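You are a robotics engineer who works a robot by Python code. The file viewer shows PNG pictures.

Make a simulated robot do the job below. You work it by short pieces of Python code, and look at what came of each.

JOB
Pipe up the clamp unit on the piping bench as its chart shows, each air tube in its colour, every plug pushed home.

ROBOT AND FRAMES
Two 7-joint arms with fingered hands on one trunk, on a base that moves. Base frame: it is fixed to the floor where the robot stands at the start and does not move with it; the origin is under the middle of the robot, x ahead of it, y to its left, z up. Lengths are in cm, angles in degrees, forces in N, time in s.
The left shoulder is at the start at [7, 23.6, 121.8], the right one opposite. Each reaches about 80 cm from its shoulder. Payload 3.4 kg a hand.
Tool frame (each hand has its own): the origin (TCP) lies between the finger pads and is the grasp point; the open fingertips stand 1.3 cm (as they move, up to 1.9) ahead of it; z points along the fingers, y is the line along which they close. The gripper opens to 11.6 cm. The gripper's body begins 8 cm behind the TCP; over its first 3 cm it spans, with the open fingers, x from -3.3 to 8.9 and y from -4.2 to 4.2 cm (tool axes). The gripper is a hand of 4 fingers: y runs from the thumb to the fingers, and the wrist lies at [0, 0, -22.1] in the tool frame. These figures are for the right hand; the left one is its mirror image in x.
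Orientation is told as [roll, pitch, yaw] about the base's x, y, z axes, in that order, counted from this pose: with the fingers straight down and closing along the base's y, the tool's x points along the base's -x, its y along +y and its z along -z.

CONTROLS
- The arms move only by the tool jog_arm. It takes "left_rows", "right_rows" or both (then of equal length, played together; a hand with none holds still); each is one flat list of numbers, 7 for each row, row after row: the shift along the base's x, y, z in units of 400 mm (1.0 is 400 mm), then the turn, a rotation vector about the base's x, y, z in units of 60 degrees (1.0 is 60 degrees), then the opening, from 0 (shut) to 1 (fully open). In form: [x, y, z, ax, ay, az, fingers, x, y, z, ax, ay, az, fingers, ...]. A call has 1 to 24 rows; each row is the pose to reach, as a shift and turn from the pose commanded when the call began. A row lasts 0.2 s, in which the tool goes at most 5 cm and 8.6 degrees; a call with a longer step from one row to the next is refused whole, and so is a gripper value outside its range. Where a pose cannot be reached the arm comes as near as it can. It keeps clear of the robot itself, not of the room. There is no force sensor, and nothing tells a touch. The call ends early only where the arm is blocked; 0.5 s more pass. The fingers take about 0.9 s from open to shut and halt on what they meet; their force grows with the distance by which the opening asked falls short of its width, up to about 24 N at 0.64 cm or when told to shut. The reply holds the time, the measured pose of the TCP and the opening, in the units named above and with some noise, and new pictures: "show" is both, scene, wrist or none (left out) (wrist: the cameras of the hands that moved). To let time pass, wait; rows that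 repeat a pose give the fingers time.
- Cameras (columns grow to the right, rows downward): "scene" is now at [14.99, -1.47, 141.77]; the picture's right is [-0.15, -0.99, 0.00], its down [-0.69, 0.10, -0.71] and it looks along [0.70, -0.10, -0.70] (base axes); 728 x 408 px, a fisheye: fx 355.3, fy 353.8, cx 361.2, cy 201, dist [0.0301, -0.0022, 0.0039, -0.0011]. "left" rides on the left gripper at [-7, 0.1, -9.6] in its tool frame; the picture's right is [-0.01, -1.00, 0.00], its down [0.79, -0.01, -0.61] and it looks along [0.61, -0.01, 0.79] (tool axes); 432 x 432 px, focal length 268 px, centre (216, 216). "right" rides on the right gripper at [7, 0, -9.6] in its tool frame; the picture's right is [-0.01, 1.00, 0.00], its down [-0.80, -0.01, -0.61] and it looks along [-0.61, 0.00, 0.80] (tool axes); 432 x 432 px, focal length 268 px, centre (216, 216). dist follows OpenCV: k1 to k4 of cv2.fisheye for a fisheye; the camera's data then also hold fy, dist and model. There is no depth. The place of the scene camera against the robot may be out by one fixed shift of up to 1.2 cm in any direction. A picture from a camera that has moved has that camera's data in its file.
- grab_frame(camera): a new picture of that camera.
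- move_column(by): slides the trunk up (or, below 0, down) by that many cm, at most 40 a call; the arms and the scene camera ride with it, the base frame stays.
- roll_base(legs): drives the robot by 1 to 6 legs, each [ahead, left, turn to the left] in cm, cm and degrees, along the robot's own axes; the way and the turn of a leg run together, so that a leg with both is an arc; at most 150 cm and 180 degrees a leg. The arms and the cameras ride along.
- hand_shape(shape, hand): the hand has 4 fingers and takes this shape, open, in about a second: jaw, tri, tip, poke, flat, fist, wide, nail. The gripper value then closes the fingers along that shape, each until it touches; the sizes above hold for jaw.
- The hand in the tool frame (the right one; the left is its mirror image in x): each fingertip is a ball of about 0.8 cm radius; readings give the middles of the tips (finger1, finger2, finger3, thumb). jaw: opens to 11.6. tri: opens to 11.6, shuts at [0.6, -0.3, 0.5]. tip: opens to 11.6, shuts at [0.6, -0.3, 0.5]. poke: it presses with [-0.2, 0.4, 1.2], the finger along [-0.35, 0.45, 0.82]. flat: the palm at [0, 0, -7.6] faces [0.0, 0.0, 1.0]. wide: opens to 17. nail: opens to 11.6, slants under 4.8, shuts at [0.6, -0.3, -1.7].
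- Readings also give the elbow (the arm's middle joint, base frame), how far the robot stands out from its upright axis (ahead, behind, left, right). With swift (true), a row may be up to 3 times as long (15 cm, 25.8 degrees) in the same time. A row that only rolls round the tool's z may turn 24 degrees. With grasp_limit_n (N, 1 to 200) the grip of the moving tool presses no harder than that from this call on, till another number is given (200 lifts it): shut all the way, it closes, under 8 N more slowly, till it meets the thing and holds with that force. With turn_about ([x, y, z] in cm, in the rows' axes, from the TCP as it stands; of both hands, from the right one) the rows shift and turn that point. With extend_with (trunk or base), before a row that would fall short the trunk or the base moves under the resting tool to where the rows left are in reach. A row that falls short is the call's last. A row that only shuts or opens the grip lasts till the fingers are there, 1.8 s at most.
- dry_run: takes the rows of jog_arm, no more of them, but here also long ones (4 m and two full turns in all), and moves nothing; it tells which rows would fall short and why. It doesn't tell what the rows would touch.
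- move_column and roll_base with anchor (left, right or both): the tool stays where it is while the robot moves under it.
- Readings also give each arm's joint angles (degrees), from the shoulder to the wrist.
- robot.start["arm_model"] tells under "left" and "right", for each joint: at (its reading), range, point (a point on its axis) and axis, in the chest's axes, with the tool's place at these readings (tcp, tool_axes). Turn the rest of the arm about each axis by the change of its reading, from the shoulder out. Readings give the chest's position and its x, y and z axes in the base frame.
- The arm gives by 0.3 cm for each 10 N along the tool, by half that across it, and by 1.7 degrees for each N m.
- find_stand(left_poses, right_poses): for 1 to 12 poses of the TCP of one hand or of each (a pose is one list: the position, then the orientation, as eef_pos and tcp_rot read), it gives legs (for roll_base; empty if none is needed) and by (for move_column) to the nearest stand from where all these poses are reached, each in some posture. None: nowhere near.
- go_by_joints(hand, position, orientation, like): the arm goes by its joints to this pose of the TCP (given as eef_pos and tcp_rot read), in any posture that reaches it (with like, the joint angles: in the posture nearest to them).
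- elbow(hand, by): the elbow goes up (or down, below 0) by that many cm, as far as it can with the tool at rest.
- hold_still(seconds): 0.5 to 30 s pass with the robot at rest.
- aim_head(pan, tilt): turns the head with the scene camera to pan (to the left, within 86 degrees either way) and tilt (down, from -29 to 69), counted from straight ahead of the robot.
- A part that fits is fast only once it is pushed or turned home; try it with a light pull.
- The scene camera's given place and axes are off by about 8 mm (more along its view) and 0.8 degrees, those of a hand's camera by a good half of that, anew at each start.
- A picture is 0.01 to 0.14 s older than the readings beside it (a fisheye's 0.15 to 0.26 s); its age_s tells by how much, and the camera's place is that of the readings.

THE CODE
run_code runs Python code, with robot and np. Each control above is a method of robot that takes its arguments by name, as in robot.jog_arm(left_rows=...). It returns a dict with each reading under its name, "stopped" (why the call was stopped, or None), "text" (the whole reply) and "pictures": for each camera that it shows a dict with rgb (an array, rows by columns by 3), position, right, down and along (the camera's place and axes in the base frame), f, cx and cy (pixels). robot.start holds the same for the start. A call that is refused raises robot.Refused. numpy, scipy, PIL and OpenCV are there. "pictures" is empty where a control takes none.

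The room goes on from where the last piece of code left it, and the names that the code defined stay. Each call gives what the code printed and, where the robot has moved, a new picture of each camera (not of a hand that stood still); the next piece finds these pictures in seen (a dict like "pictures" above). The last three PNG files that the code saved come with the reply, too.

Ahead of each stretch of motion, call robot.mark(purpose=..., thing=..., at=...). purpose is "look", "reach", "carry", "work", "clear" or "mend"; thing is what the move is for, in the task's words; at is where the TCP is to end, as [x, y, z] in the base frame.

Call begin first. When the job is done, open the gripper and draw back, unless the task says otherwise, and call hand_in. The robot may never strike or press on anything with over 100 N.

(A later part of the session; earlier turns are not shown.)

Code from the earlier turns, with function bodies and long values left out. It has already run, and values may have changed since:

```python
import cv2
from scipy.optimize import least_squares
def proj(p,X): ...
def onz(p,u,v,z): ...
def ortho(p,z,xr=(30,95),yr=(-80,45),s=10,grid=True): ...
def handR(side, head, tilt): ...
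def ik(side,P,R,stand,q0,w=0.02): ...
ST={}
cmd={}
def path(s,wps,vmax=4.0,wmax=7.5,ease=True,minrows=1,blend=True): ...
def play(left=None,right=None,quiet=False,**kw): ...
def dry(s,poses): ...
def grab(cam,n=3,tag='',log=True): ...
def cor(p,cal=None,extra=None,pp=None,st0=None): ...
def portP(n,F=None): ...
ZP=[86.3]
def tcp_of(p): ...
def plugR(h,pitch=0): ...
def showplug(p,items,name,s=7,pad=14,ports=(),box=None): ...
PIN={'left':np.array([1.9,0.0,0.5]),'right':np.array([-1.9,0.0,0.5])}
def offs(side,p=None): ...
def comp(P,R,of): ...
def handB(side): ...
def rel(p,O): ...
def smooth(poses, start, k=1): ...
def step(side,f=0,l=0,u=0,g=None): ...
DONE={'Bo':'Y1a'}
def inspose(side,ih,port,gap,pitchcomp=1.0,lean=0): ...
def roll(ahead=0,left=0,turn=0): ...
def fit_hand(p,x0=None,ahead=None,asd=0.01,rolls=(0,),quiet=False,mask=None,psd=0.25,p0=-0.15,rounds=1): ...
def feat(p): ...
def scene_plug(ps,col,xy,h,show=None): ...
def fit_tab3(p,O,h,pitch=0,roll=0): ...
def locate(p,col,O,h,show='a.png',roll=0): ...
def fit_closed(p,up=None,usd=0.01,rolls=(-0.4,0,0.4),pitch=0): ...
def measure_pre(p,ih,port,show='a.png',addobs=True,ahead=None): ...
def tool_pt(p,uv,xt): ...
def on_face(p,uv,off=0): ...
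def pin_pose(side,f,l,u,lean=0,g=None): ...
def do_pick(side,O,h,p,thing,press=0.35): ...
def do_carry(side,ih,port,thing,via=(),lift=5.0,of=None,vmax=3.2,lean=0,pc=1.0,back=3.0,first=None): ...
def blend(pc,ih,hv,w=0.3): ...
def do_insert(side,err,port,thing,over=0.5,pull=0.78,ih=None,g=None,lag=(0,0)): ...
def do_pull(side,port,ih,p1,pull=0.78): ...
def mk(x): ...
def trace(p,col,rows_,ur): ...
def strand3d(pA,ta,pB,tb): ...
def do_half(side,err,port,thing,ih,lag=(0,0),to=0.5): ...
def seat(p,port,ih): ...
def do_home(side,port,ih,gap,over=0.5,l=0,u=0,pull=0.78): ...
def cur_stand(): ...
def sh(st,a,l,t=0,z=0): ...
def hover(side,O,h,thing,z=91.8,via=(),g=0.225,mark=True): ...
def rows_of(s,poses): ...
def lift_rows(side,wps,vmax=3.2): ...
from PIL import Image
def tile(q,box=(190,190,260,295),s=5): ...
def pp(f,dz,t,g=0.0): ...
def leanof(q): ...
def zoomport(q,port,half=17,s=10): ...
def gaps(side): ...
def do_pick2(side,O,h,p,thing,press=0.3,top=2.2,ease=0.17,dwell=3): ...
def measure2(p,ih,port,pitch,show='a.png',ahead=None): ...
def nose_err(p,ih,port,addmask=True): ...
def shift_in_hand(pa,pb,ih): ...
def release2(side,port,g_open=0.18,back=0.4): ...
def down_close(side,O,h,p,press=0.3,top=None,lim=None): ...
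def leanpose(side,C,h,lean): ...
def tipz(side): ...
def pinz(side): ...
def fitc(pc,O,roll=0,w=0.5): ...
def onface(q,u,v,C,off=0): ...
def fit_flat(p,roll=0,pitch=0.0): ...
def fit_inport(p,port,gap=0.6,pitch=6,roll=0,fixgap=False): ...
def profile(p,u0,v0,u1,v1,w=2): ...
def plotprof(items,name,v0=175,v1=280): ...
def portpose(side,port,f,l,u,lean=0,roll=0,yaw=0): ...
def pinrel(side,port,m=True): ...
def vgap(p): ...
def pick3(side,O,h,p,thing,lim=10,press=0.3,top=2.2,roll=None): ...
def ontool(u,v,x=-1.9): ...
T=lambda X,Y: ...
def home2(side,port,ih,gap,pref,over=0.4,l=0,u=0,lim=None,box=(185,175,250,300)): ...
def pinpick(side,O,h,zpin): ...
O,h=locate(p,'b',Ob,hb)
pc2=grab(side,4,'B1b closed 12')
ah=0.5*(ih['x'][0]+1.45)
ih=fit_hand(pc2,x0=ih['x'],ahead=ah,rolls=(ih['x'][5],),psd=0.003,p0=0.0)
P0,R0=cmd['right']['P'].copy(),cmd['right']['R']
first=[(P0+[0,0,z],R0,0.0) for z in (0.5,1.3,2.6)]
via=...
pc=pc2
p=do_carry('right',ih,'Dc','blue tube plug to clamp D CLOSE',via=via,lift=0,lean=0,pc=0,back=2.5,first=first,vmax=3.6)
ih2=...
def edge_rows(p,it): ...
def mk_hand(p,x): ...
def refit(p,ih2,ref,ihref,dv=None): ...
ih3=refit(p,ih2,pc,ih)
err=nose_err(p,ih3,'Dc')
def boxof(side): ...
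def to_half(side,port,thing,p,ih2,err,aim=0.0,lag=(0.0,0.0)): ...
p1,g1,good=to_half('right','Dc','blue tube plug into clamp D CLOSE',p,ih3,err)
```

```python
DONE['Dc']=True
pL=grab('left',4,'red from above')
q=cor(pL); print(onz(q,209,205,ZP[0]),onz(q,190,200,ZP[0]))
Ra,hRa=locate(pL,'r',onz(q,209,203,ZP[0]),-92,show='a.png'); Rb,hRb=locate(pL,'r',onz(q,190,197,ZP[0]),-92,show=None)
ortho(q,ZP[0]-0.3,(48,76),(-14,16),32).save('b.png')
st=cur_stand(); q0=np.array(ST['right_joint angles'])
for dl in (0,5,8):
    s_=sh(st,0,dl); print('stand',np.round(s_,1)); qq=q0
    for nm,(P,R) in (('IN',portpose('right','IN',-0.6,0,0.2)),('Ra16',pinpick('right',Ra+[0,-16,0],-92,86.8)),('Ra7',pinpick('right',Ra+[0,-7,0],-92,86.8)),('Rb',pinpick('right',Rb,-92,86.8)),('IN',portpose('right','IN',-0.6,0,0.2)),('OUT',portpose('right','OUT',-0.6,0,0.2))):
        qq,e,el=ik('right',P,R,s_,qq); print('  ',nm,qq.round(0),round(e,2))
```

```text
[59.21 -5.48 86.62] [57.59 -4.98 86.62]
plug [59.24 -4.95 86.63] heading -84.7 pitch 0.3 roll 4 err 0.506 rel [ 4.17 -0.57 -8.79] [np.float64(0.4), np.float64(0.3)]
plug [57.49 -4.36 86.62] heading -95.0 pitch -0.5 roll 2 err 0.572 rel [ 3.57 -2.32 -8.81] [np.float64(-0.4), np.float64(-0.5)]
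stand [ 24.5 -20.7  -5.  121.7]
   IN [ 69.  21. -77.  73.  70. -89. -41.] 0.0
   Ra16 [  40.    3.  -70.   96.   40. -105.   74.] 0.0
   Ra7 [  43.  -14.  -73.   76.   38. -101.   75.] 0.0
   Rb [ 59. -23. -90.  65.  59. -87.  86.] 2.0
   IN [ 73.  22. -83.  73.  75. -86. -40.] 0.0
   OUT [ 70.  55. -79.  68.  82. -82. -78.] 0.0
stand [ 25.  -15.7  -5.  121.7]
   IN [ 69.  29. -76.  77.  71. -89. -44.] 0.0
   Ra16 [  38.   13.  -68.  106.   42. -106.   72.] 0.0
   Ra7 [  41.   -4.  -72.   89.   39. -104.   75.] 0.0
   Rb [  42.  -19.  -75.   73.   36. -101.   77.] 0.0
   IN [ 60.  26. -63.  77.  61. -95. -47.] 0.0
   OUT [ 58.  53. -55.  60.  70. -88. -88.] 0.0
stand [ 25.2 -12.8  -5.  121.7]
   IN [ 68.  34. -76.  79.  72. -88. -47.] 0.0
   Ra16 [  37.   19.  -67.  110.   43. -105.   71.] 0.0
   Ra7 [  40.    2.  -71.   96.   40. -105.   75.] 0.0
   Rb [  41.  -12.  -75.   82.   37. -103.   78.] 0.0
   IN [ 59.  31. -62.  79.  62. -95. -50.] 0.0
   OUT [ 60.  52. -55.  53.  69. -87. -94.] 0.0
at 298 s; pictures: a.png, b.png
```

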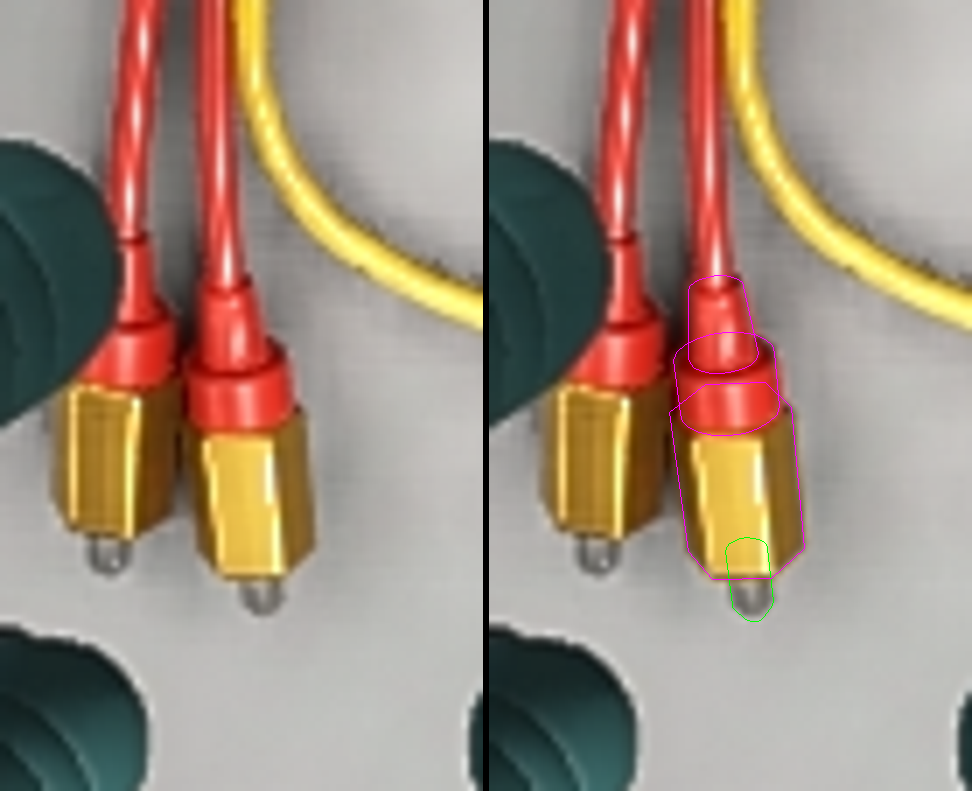

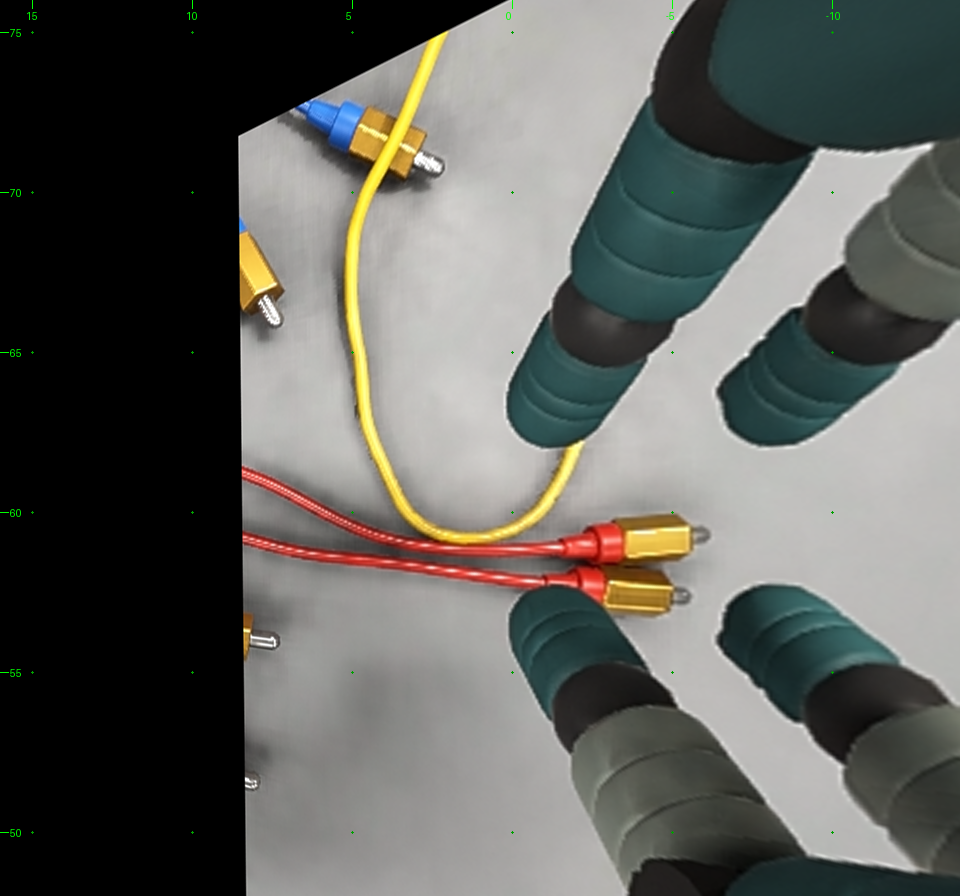

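```python
def release3(side,port,g_open=0.16,back=0.3,other=None,l=0.0):
    robot.mark(purpose="clear", thing="plug in "+port, at=[float(x) for x in step(side,-1.8,l,3.6)[0]])
    rows=[step(side,back,0,0,g_open),step(side,back-0.1,l*0.3,0.8,g_open),step(side,-0.4,l*0.7,2.2,g_open),step(side,-1.8,l,3.8,g_open)]
    play(**{side:rows},quiet=True)
release3('right','Dc')
pr_=grab('right',2,'Dc released'); Image.fromarray(pr_['rgb']).save('b.png')
rr=smooth(path('right',[(np.array([68,-46,96.]),handR('right',-22,0),0.12),(np.array([62,-30,95.5]),handR('right',-62,0),0.05)],vmax=4,wmax=8),cmd['right']['P'])
ll=smooth(path('left',[(np.array([60,14,98.]),handR('left',-100,0),0.2)],vmax=2.5,wmax=8),cmd['left']['P'])
robot.mark(purpose="reach", thing="red tube plug (far one), to slide it clear of its neighbour", at=[float(x) for x in pinpick('right',Ra,hRa,87.8)[0]])
print(dry('right',rr),dry('left',ll)); play(left=ll,right=rr)
r=roll(0,7.0)
print(cmd['right']['P'],cmd['left']['P'])
Pd,Rd=pinpick('right',Ra,hRa,90.6)
pl=smooth(path('right',[(np.array([60,-8,92.5]),handR('right',-80,0),0.0),(Pd,Rd,0.0)],vmax=4,wmax=8),cmd['right']['P'])
d=dry('right',pl+[(*pinpick('right',Ra,hRa,87.5),0.0)]); print(d)
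if d.startswith('every row'):
    play(right=pl,grasp_limit_n=12); p=grab('right',4,'Ra over'); print(ST['right_fingertips'])
    O,h=locate(p,'r',Ra,hRa)
```

```text
every row is in reach
right fingertips at the last pose, as now bent (base frame): [[62.8, -27.5, 97.2], [64.5, -30.9, 97.2], [61.4, -32.6, 97.2], [59.6, -29.2, 97.2]] every row is in reach
left fingertips at the last pose, as now bent (base frame): [[58.5, 16.0, 97.6], [57.8, 12.2, 97.6], [61.6, 11.5, 97.6], [62.2, 15.3, 97.6]]
left t=302.4 P=[59.95 13.86 98.15] dP=[-0.05 -0.14  0.15] dR=[-0.02 -0.1   0.1 ] open=2.15 q=[113.7, 101.9, -114.9, 132.7, -94.7, 92.0, 26.9]
right t=302.4 P=[ 62.09 -29.85  95.44] dP=[ 0.09  0.15 -0.06] dR=[ 0.09  0.05 -0.1 ] open=0.52 q=[65.9, 30.2, -74.0, 115.3, 72.3, -101.5, 47.3]
base [25.18, -13.53, -5.1] None
[ 62.6  -22.85  95.34] [60.68 20.78 98.12]
every row is in reach
right fingertips at the last pose, as now bent (base frame): [[59.9, 0.3, 87.6], [60.1, -3.5, 87.6], [58.1, -3.7, 87.6], [57.7, 0.1, 87.7]]
right t=306.3 P=[58.97 -1.75 88.87] dP=[ 0.03 -0.1  -0.01] dR=[-0.29 -0.13 -0.12] open=0.03 q=[62.9, -10.7, -86.6, 82.7, 62.3, -94.8, 80.9]
[[1.84, 0.61, -1.69], [-1.91, 0.51, -1.75], [-1.78, -0.5, -1.82], [1.95, -0.55, -1.83]]
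plug [59.2  -4.92 86.62] heading -84.8 pitch -4.9 roll 0 err 0.322 rel [ 1.29  0.06 -4.03] [np.float64(2.4), np.float64(-4.9)]
at 306 s; pictures: scene, right, left, b.png, a.png
```

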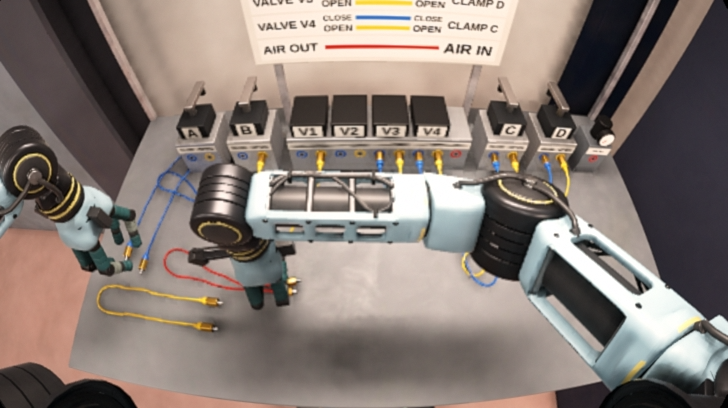

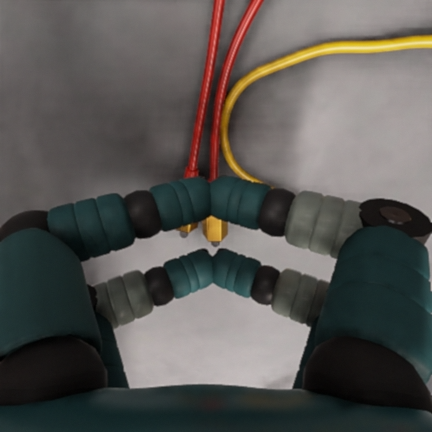

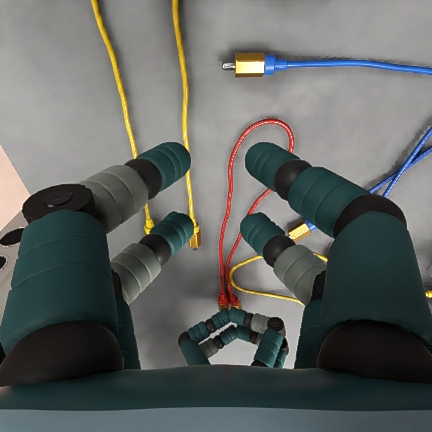

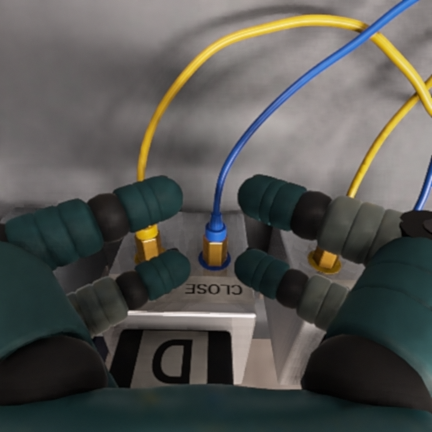

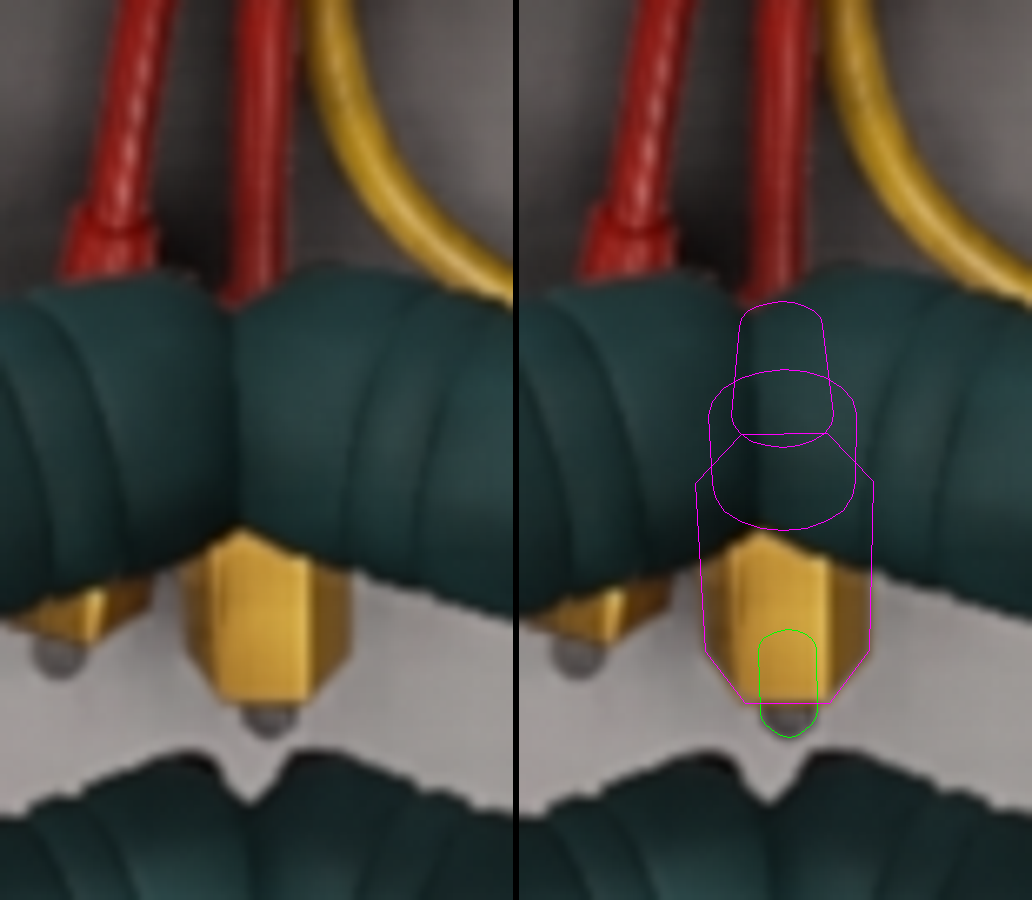

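```python
side='right'; of=offs(side,p); O=0.5*(O+Ra); h=-84.8; u=plugR(h)[:,0]
P,R=comp(*pinpick(side,O+u*0.25,h,87.7),(of[0]*[1,1,0],of[1]))
robot.mark(purpose="work", thing="red tube plug (far one): slide it clear of its neighbour", at=[float(x) for x in P+u*8.7])
rows=[(P+[0,0,1.4],R,0.0),(P+[0,0,0.45],R,0.0),(P,R,0.0)]+[(P+u*8.7*t,R,0.0) for t in (0.04,0.18,0.4,0.64,0.86,1.0)]+[(P+u*8.6+[0,0,0.9],R,0.0),(P+u*8.45+[0,0,1.4],R,0.2)]
play(right=rows)
p=grab('right',4,'Ra slid'); Image.fromarray(tile(p,(130,130,300,330),4)).save('b.png')
O,h=locate(p,'r',O+u*8.6,h)
```

```text
right t=309.1 P=[ 59.79 -10.23  87.43] dP=[-0.01 -0.02  0.05] dR=[ 0.01  0.08 -0.02] open=2.23 q=[62.0, 7.3, -86.9, 98.8, 62.4, -93.1, 79.6]
plug [ 60.39 -11.29  86.62] heading -88.3 pitch -2.3 roll 4 err 0.317 rel [-0.7   0.48 -2.44] [np.float64(-2.1), np.float64(-2.3)]
at 309 s; pictures: scene, right, b.png, a.png
```

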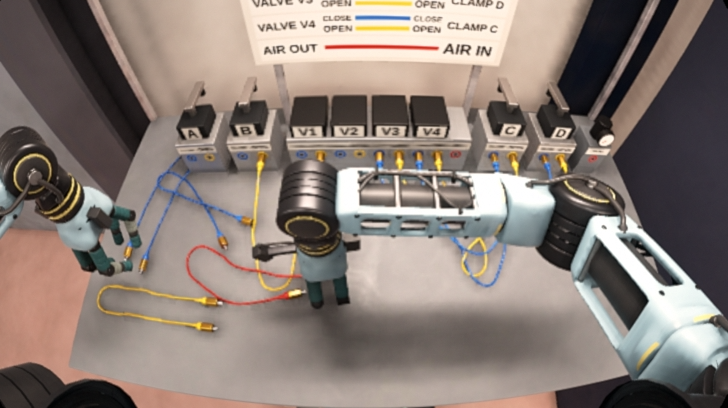

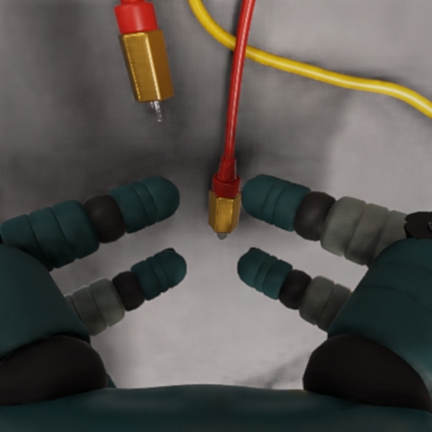

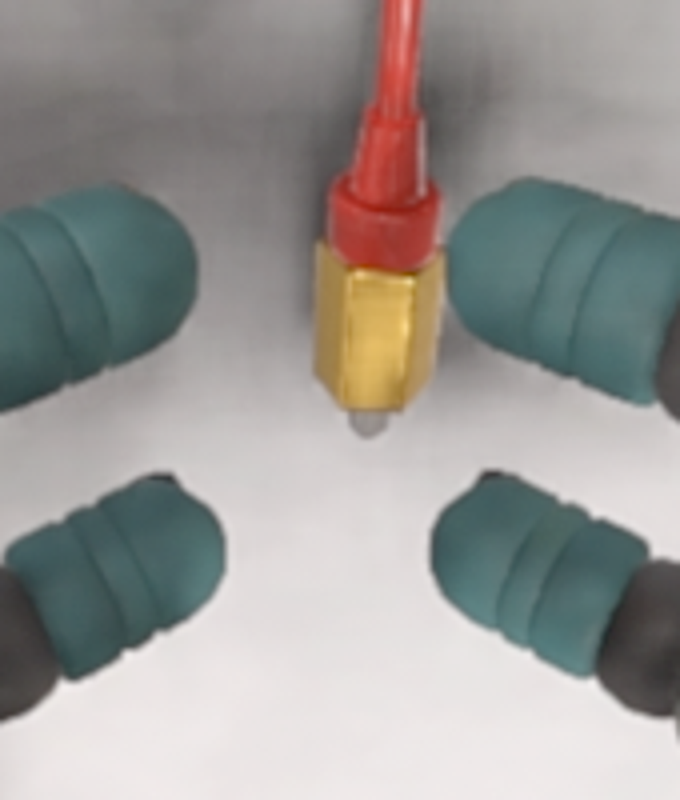

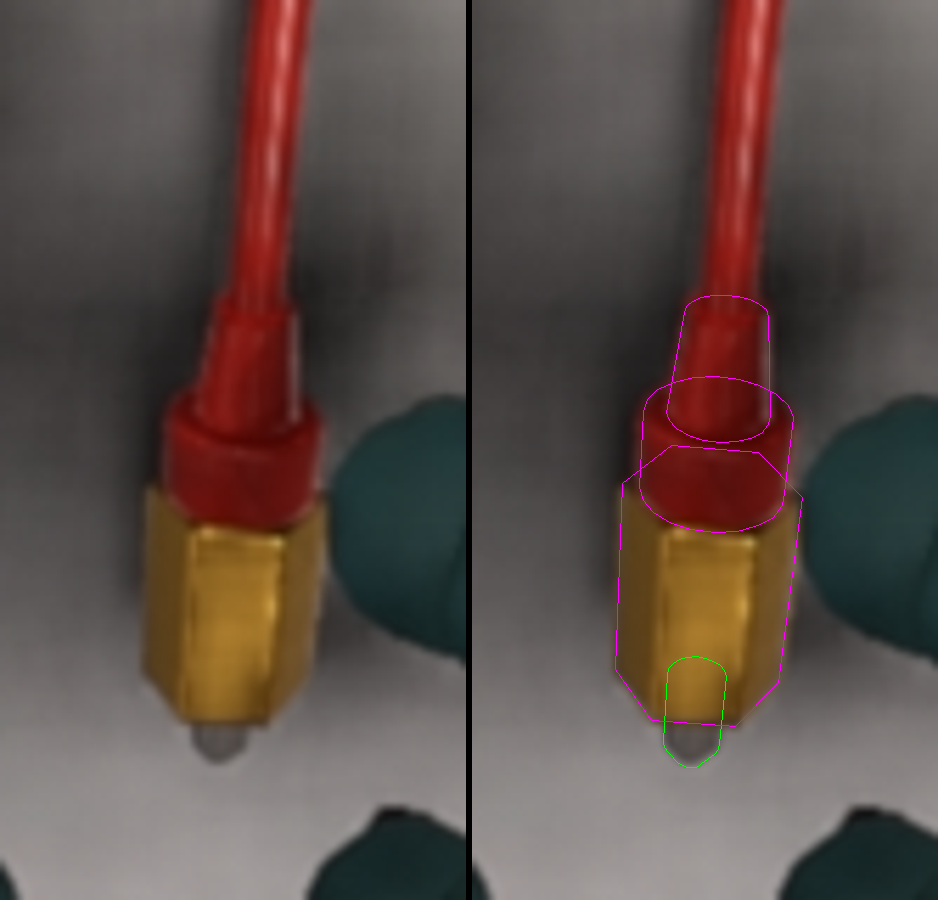

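```python
q=cor(p); tipb=onz(q,159,120,ZP[0]); bootb=onz(q,131,0,ZP[0]); hb=np.degrees(np.arctan2(*(tipb-bootb)[1::-1])); print(tipb,bootb,hb)
it,hRb,pt,e=fit_tab3(p,tipb-plugR(hb)[:,0]*1.05,hb,0,0); Rb=it[0]; print(Rb,hRb,e)
def finger_pts(side,P,R,half):
    pts=[]
    for x in (-1.9,1.9):
        for s in (-1,1):
            for t in np.linspace(0,1,8): pts.append((np.array([x,s*(half+3.1*t),-1.72-2.2*t]),0.82+0.08*t))
    return np.array([P+R@a for a,_ in pts]),np.array([r for _,r in pts])
def plug_pts(O,h,pitch=0):
    u=plugR(h,pitch)[:,0]; ts=np.arange(-3.5,0.95,0.15)
    return O+ts[:,None]*u,np.where(ts>0,0.26,np.where(ts>-2.0,0.68,np.where(ts>-2.7,0.58,0.38)))
def clearance(side,P,R,half,O,h):
    F,fr=finger_pts(side,P,R,half); Q,qr=plug_pts(O,h); d=Q[None]-F[:,None]; u=plugR(h)[:,0]
    ax=np.abs(d@u); rad=np.sqrt(np.maximum((d**2).sum(-1)-ax**2,0))
    return (np.sqrt(ax**2+np.maximum(rad-qr[None],0)**2)-fr[:,None]).min()
for dh in (0,-4,-8):
    for half in (1.95,1.75):
        print(dh,half,round(clearance('right',*pinpick('right',O,h+dh,86.85),half,Rb,hRb),2))
```

```text
[57.51 -6.44 86.62] [56.84 -2.9  86.62] -79.31864752060494
[57.35 -5.53 86.62] -81.09965085122141 0.509190471203058
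0 1.95 -0.42
0 1.75 -0.29
-4 1.95 -0.25
-4 1.75 -0.17
-8 1.95 -0.23
-8 1.75 -0.15
at 309 s; pictures: none, as the robot has not moved
```

```python
def pickn(side,O,h,p,thing,roll=0,top=2.2,fwd=0.0,lim=12,zp=86.62,dh=0):
    of=offs(side,p); of=(np.array([of[0][0],of[0][1],0.5*of[0][2]]),of[1])
    P,R=pinpick(side,O,h,zp); C=P+R@PIN[side]; R=handR(side,h+dh,0); P=C-R@PIN[side]; P,R=comp(P,R,of); g=cmd[side]['g']; u=plugR(h)[:,0]*fwd
    robot.mark(purpose="reach", thing=thing, at=[float(x) for x in P+[0,0,0.2]])
    rows=(path(side,[(P+u+[0,0,top],R,g)],vmax=2.0,ease=False) if top else [])+[(P+u+[0,0,1.0],R,g),(P+u*0.8+[0,0,0.35],R,g)]+([(P+[0,0,0.2],R,g)] if fwd else [])+[(P,R,g),(P,R,0.0)]
    play(**{side:rows},grasp_limit_n=5); print('5N: pin z %.2f'%pinz(side),np.round(gaps(side),2))
    play(**{side:[step(side,0,0,-0.1)]*2},grasp_limit_n=lim); print('pin z %.2f'%pinz(side),ST[side+'_fingertips'],np.round(gaps(side),2))
    if gaps(side)[0]>2.68 or gaps(side)[1]>1.8:
        play(**{side:[step(side,0,0,0.05)]*2}); print('dwell pin z %.2f'%pinz(side),ST[side+'_fingertips'],np.round(gaps(side),2))
    pc=grab(side,4,thing+' closed'); f=fit_flat(pc,roll); hv=rel(pc,O); print('hover-based',hv)
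    ah=0.6*f['x'][0]+0.4*hv[0] if abs(f['x'][0]-hv[0])<0.35 else f['x'][0]
    ih=fit_hand(pc,x0=f['x'],ahead=ah,rolls=(f['x'][5],),psd=0.003,p0=f['x'][4])
    showplug(pc,[ih['it']],'a.png',pad=20)
    return pc,ih
pc,ih=pickn('right',O,h,p,'red tube plug (far one)',roll=4,top=1.9,fwd=1.2,dh=-3)
```

```text
right t=311.3 P=[60.46 -8.09 85.15] dP=[ 0.07 -0.05  0.23] dR=[-0.35 -0.01  0.05] open=0.64 q=[59.6, 2.2, -87.9, 91.0, 59.5, -91.2, 83.9]
5N: pin z 86.88 [2.91 1.86 0.01]
right t=312.3 P=[60.28 -8.14 85.12] dP=[-0.11 -0.1   0.3 ] dR=[-0.05 -0.11  0.05] open=0.33 q=[59.5, 2.2, -87.9, 91.0, 59.4, -91.0, 83.8]
pin z 86.84 [[1.91, 0.8, -1.77], [-1.87, 1.31, -1.8], [-1.9, -1.2, -1.85], [1.99, -0.73, -1.73]] [2.51 1.53 0.06]
flat: ahead 1.53 left 0.00 up -0.19 yaw -2.0 pitch 0.0 roll 2 err 0.384
hover-based [ 1.3   0.15 -0.19]
in hand: ahead 1.44 left 0.00 up -0.11 yaw -2.0 pitch 0.0 roll 1  err 0.383 nose [ 2.44 -0.08 -0.11]
at 313 s; pictures: scene, right, a.png
```

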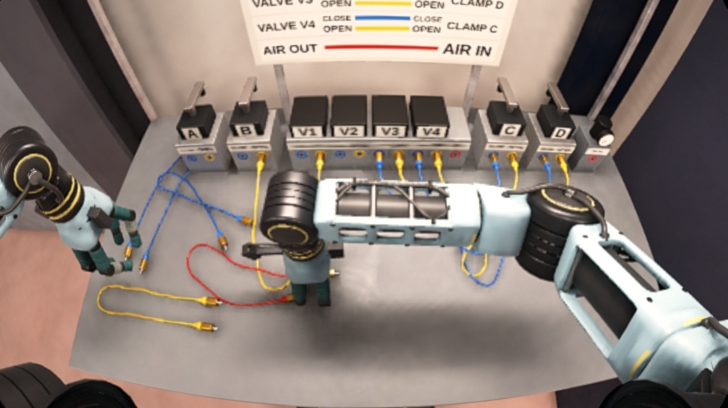

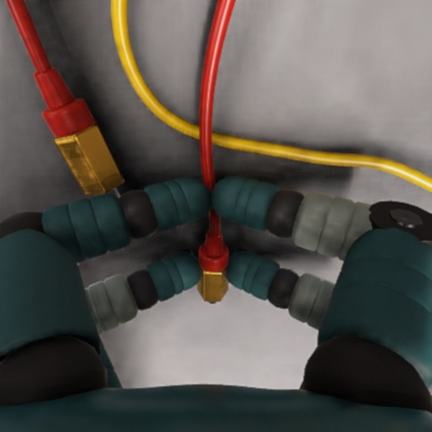

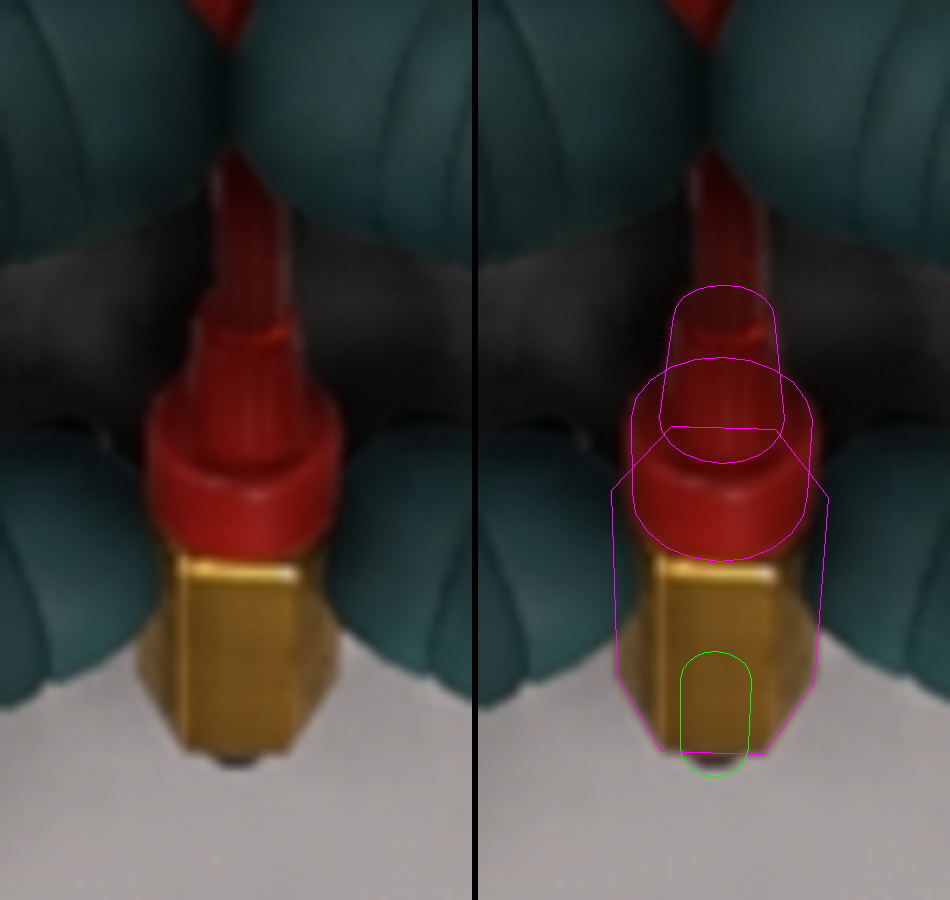

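```python
P0,R0=cmd['right']['P'].copy(),cmd['right']['R']
robot.mark(purpose="carry", thing="red tube plug to AIR OUT", at=[float(x) for x in inspose('right',ih,'OUT',0,0,0)[0]])
first=[(P0+[0,0,z],R0,0.0) for z in (0.5,1.3,2.6)]
via=[(np.array([59.5,-12,92.]),handR('right',-91,0),0.0),(np.array([51,-28,94.]),handR('right',-95,0),0.0),(np.array([46,-47,94.]),handR('right',-92,0),0.0),(np.array([47,-63,95.]),handR('right',-78,0),0.0)]
sv=dict(cmd['right']); cmd['right']=dict(P=first[-1][0],R=R0,g=0.0)
rest=smooth(path('right',via,vmax=3.8,wmax=7.5),first[-1][0]); cmd['right']=sv
rows=first+rest; d=dry('right',rows); print(len(rows),d)
if d.startswith('every row'):
    play(right=rows); pcar=grab('right',3,'Ra carry'); print(shift_in_hand(pc,pcar,ih),np.round(gaps('right'),2))
    ps=grab('scene',3,'Ra carry'); ortho(cor(ps),ZP[0]-0.3,(30,95),(-80,45),10).save('b.png')
```

```text
20 right hand would fall short: row 11, 12, 13, 14, 15, 16, 17, 18, 19, 20 (row 11: joint 4 at its end (1 is at the shoulder); short by 3.3 cm and 1.0 degrees; another posture of the arm reaches the last pose; with extend_with the robot looks for a place from which the rows are in reach)
right fingertips at the last pose, as now bent (base frame): [[47.4, -61.0, 96.9], [48.7, -64.6, 96.9], [46.2, -65.1, 96.9], [45.9, -61.3, 96.9]]
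at 313 s; pictures: scene
```

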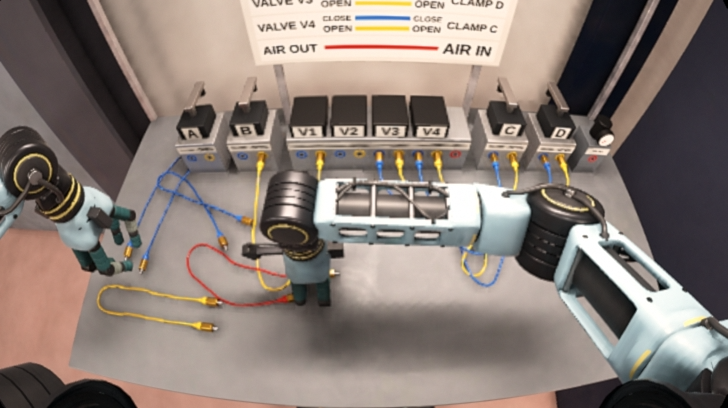

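```python
via=[(np.array([59.5,-12,92.]),handR('right',-91,0),0.0),(np.array([56.5,-26,93.]),handR('right',-95,0),0.0),(np.array([55.5,-41,93.]),handR('right',-97,0),0.0),(np.array([52,-55,93.5]),handR('right',-92,0),0.0),(np.array([47.5,-65,94.5]),handR('right',-78,0),0.0)]
sv=dict(cmd['right']); cmd['right']=dict(P=first[-1][0],R=R0,g=0.0)
rest=smooth(path('right',via,vmax=3.8,wmax=7.5),first[-1][0]); cmd['right']=sv
rows=first+rest; d=dry('right',rows); print(len(rows),d)
if d.startswith('every row'):
    play(right=rows); pcar=grab('right',3,'Ra carry'); print(shift_in_hand(pc,pcar,ih),np.round(gaps('right'),2))
    ps=grab('scene',3,'Ra carry'); ortho(cor(ps),ZP[0]-0.3,(30,95),(-80,45),10).save('b.png')
```

```text
21 every row is in reach
right fingertips at the last pose, as now bent (base frame): [[47.9, -63.0, 96.4], [49.2, -66.6, 96.4], [46.7, -67.1, 96.4], [46.4, -63.3, 96.4]]
right t=321.4 P=[ 47.47 -65.2   94.74] dP=[-0.03 -0.2   0.24] dR=[-0.17 -0.14  0.1 ] open=0.29 q=[56.7, 119.0, -77.1, 123.0, 94.1, -67.3, -12.2]
(array([-0.5 ,  0.25]), 0.88) [2.51 1.53 0.06]
at 321 s; pictures: scene, right, b.png
```

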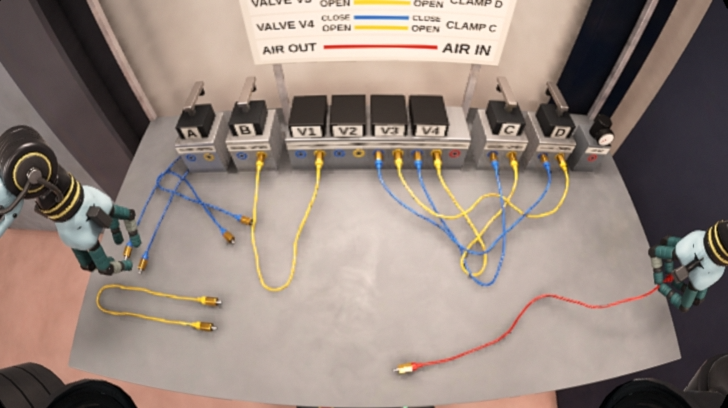

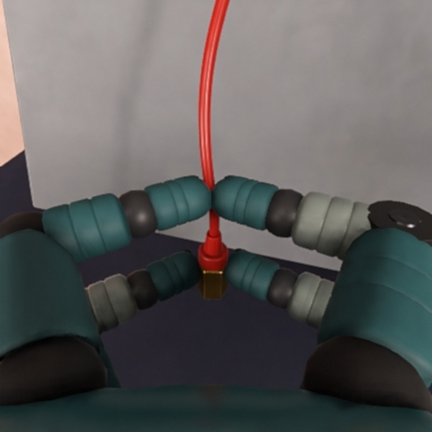

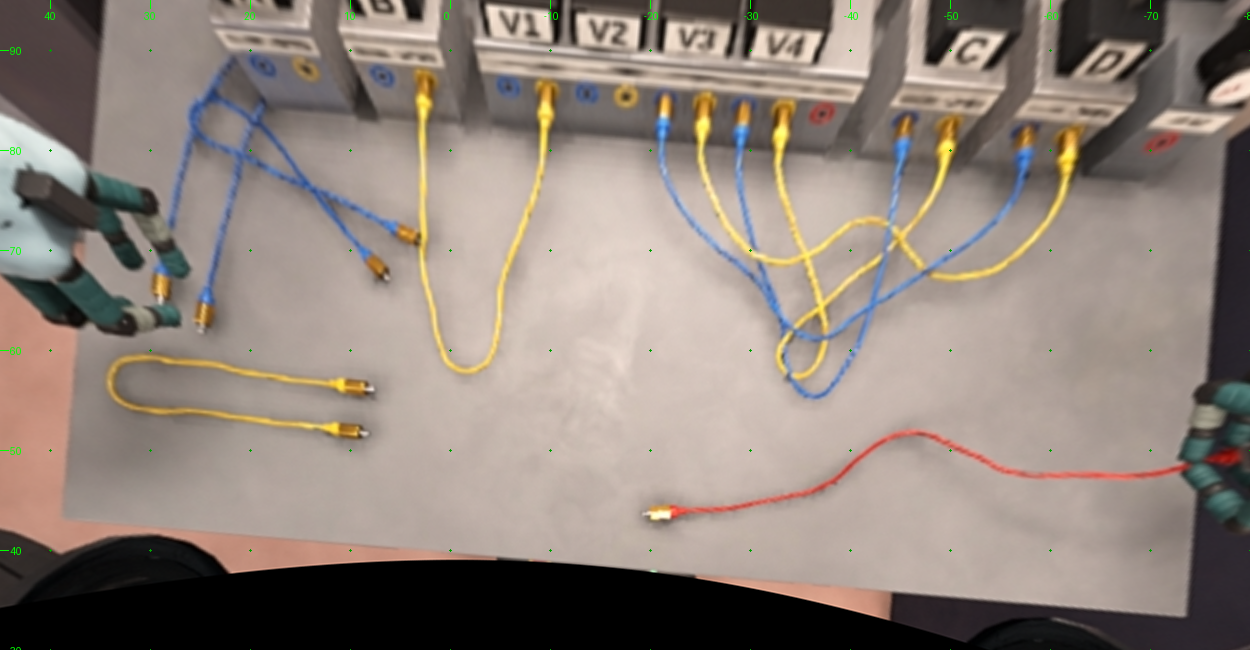

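```python
import inspect
ps=robot.grab_frame(camera='scene'); print(ps.keys())
```

```text
dict_keys(['stopped', 'text', 'taken', 'pictures'])
at 321 s; pictures: none, as the robot has not moved
```

```python
ps=grab('scene',4,'plan red'); ortho(cor(ps),ZP[0]-0.3,(30,95),(-80,45),10).save('a.png'); Image.fromarray(ps['rgb']).resize((1456,816),Image.LANCZOS).save('b.png')
P,R=inspose('right',ih,'OUT',2.3,pitchcomp=0,lean=0); print(P, portP('OUT'))
```

```text
[ 71.71 -65.84  89.29] [ 77.33 -66.26  90.9 ]
at 321 s; pictures: a.png, b.png
```

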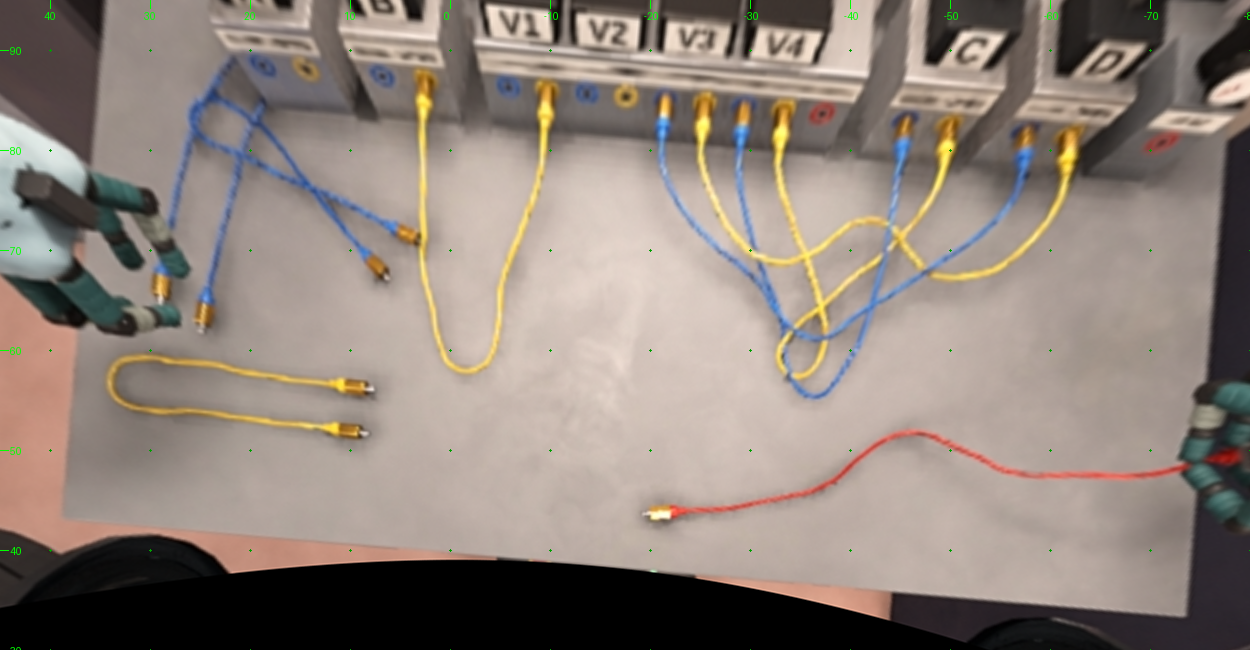

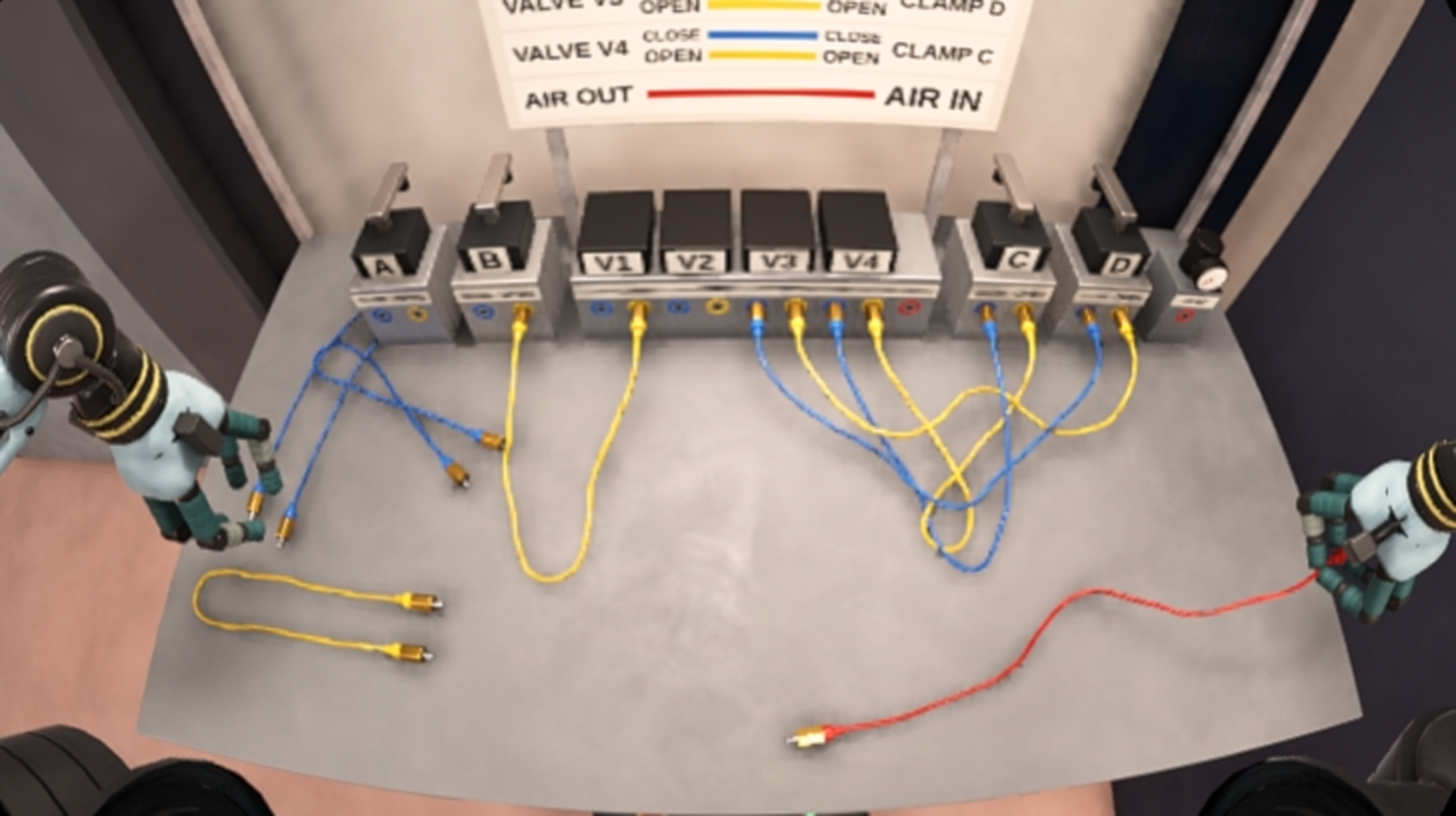

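```python
P0,R0=cmd['right']['P'].copy(),cmd['right']['R']
via=[(np.array([55.5,-66.3,95.5]),handR('right',-52,0),0.0),(np.array([63.5,-66.2,93.2]),handR('right',-20,0),0.0)]
first=[(P0+[1.0,-0.2,0.2],handR('right',-75,0),0.0)]
p=do_carry('right',ih,'OUT','red tube plug to AIR OUT',via=via,lift=0,lean=0,pc=0,back=2.5,first=first)
if p is not None:
    print(np.round(gaps('right'),2), shift_in_hand(pc,p,ih))
    ih2,err=measure2(p,ih,'OUT',0.0); ih3=refit(p,ih2,pc,ih); err=nose_err(p,ih3,'OUT'); print(err, ih3['x'])
```

```text
right t=325.2 P=[ 71.65 -65.94  89.39] dP=[-0.06 -0.1   0.1 ] dR=[ 0.09 -0.1   0.08] open=0.34 q=[63.7, 63.2, -70.0, 67.7, 80.8, -81.9, -89.4]
tips [[1.91, 0.8, -1.77], [-1.87, 1.31, -1.8], [-1.9, -1.2, -1.85], [1.99, -0.73, -1.73]]
[2.51 1.53 0.06] (array([-0.25,  0.25]), 0.9)
in hand: ahead 1.45 left -0.02 up -0.10 yaw -2.7 pitch -0.0 roll -0  err 0.497 nose [ 2.45 -0.13 -0.1 ]
ring off [-0.09 -0.14] fit 0.4 nose rel port (fwd,left,up) [-1.36 -0.21  0.11] plug yaw/pitch vs face [-0.54  0.22]
ref meas-model [ 0.2  3.2 -3.2] now [ 4.  -2.7 -2.5]
refit: up 0.06 pitch 2.6
[-1.36 -0.21  0.38] [ 1.45 -0.02  0.06 -0.27  0.26 -0.01]
at 325 s; pictures: scene, right, a.png
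```

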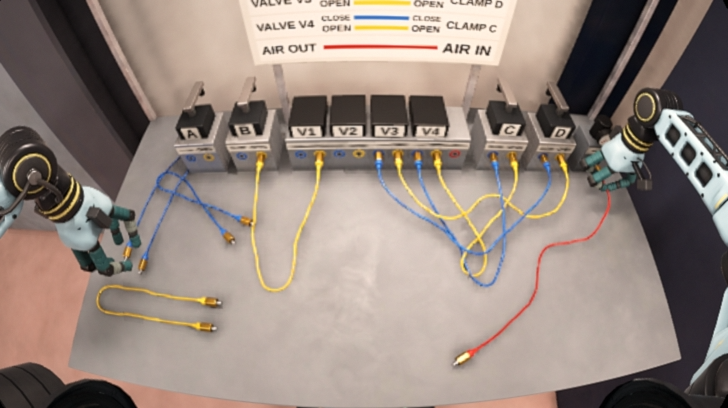

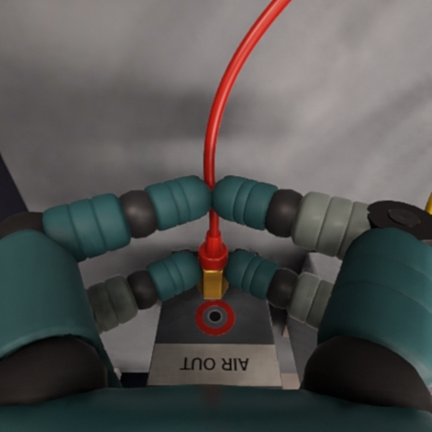

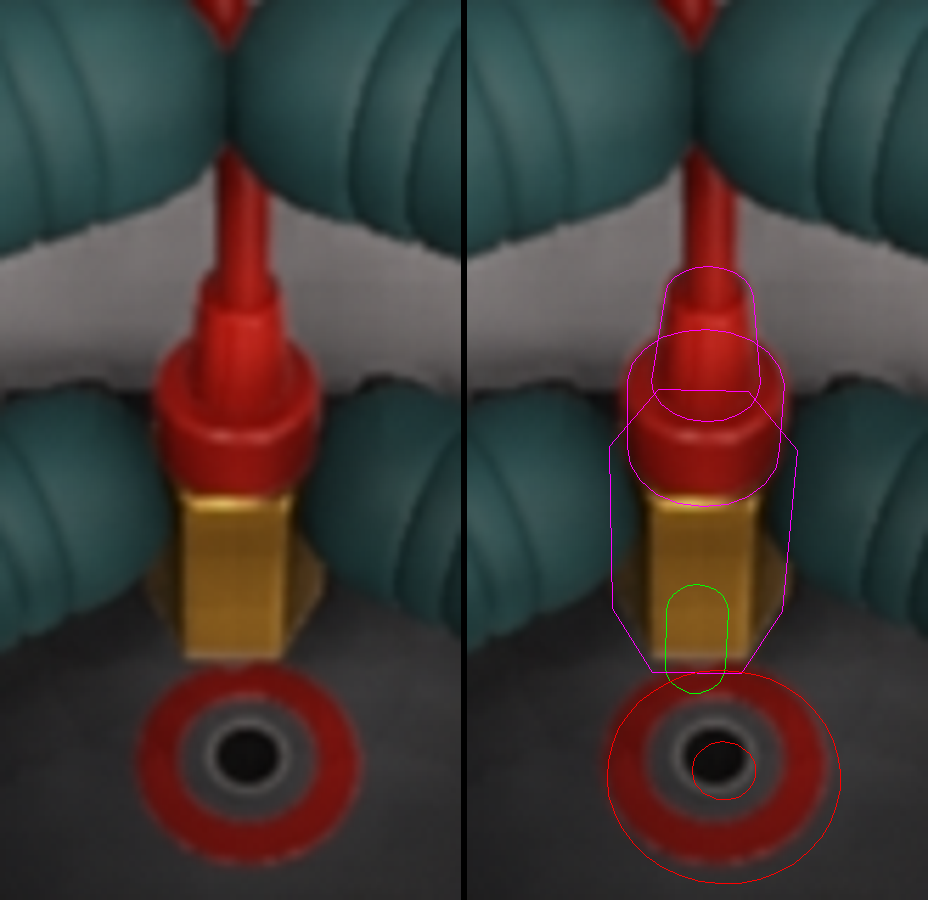

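```python
ihr=mk_hand(p,ih['x']); print(nose_err(p,ihr,'OUT'), nose_err(p,ih2,'OUT'))
b=boxof('right'); Image.fromarray(np.hstack([tile(q,(180,225,250,340),7) for q in (pc,p)])).save('a.png')
print(edge_rows(pc,mk_hand(pc,ih['x'])['it']), edge_rows(p,ihr['it']))
```

```text
[-1.37 -0.16  0.1 ] [-1.36 -0.21  0.11]
(array([301.05, 274.71, 235.57]), array([300.83, 271.54, 238.81])) (array([304.82, 269.19, 236.58]), array([300.83, 271.54, 238.81]))
at 325 s; pictures: a.png
```

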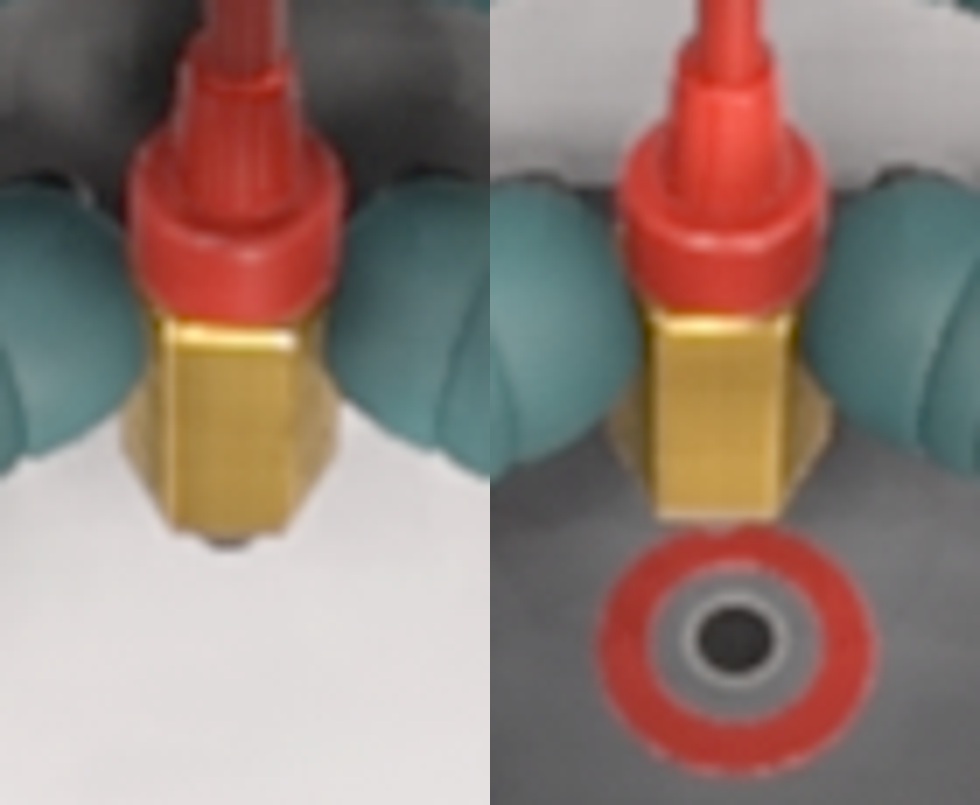

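```python
ih3=refit(p,ih2,pc,ih,dv=(-1.2,-0.7)); err=nose_err(p,ih3,'OUT'); print(err)
p1,g1,good=to_half('right','OUT','red tube plug in AIR OUT',p,ih3,err); print(good)
```

```text
ref meas-model [ 0.2  3.2 -3.2] now [ 4.  -2.7 -2.5]
refit: up -0.16 pitch -0.4
[-1.36 -0.2   0.03]
right t=326.2 P=[ 72.8  -66.01  89.32] dP=[ 0.02 -0.28  0.06] dR=[ 0.2  -0.11  0.38] open=0.34 q=[64.7, 60.4, -69.9, 63.9, 80.1, -82.5, -90.6]
mouth [-0.16  0.02 -0.04] slip (array([ 0., -1.]), 0.98)
right t=327.4 P=[ 73.33 -65.85  89.49] dP=[-0.28 -0.03  0.2 ] dR=[ 0.09 -0.2   0.08] open=0.34 q=[65.3, 58.5, -69.8, 61.1, 79.6, -82.6, -91.5]
half: nose [ 0.46 -0.   -0.04] slip px (array([ 0.5 , -1.75]), 0.97) gap 0.68 [2.51 1.53 0.06]
False
at 327 s; pictures: scene, right, b.png
```

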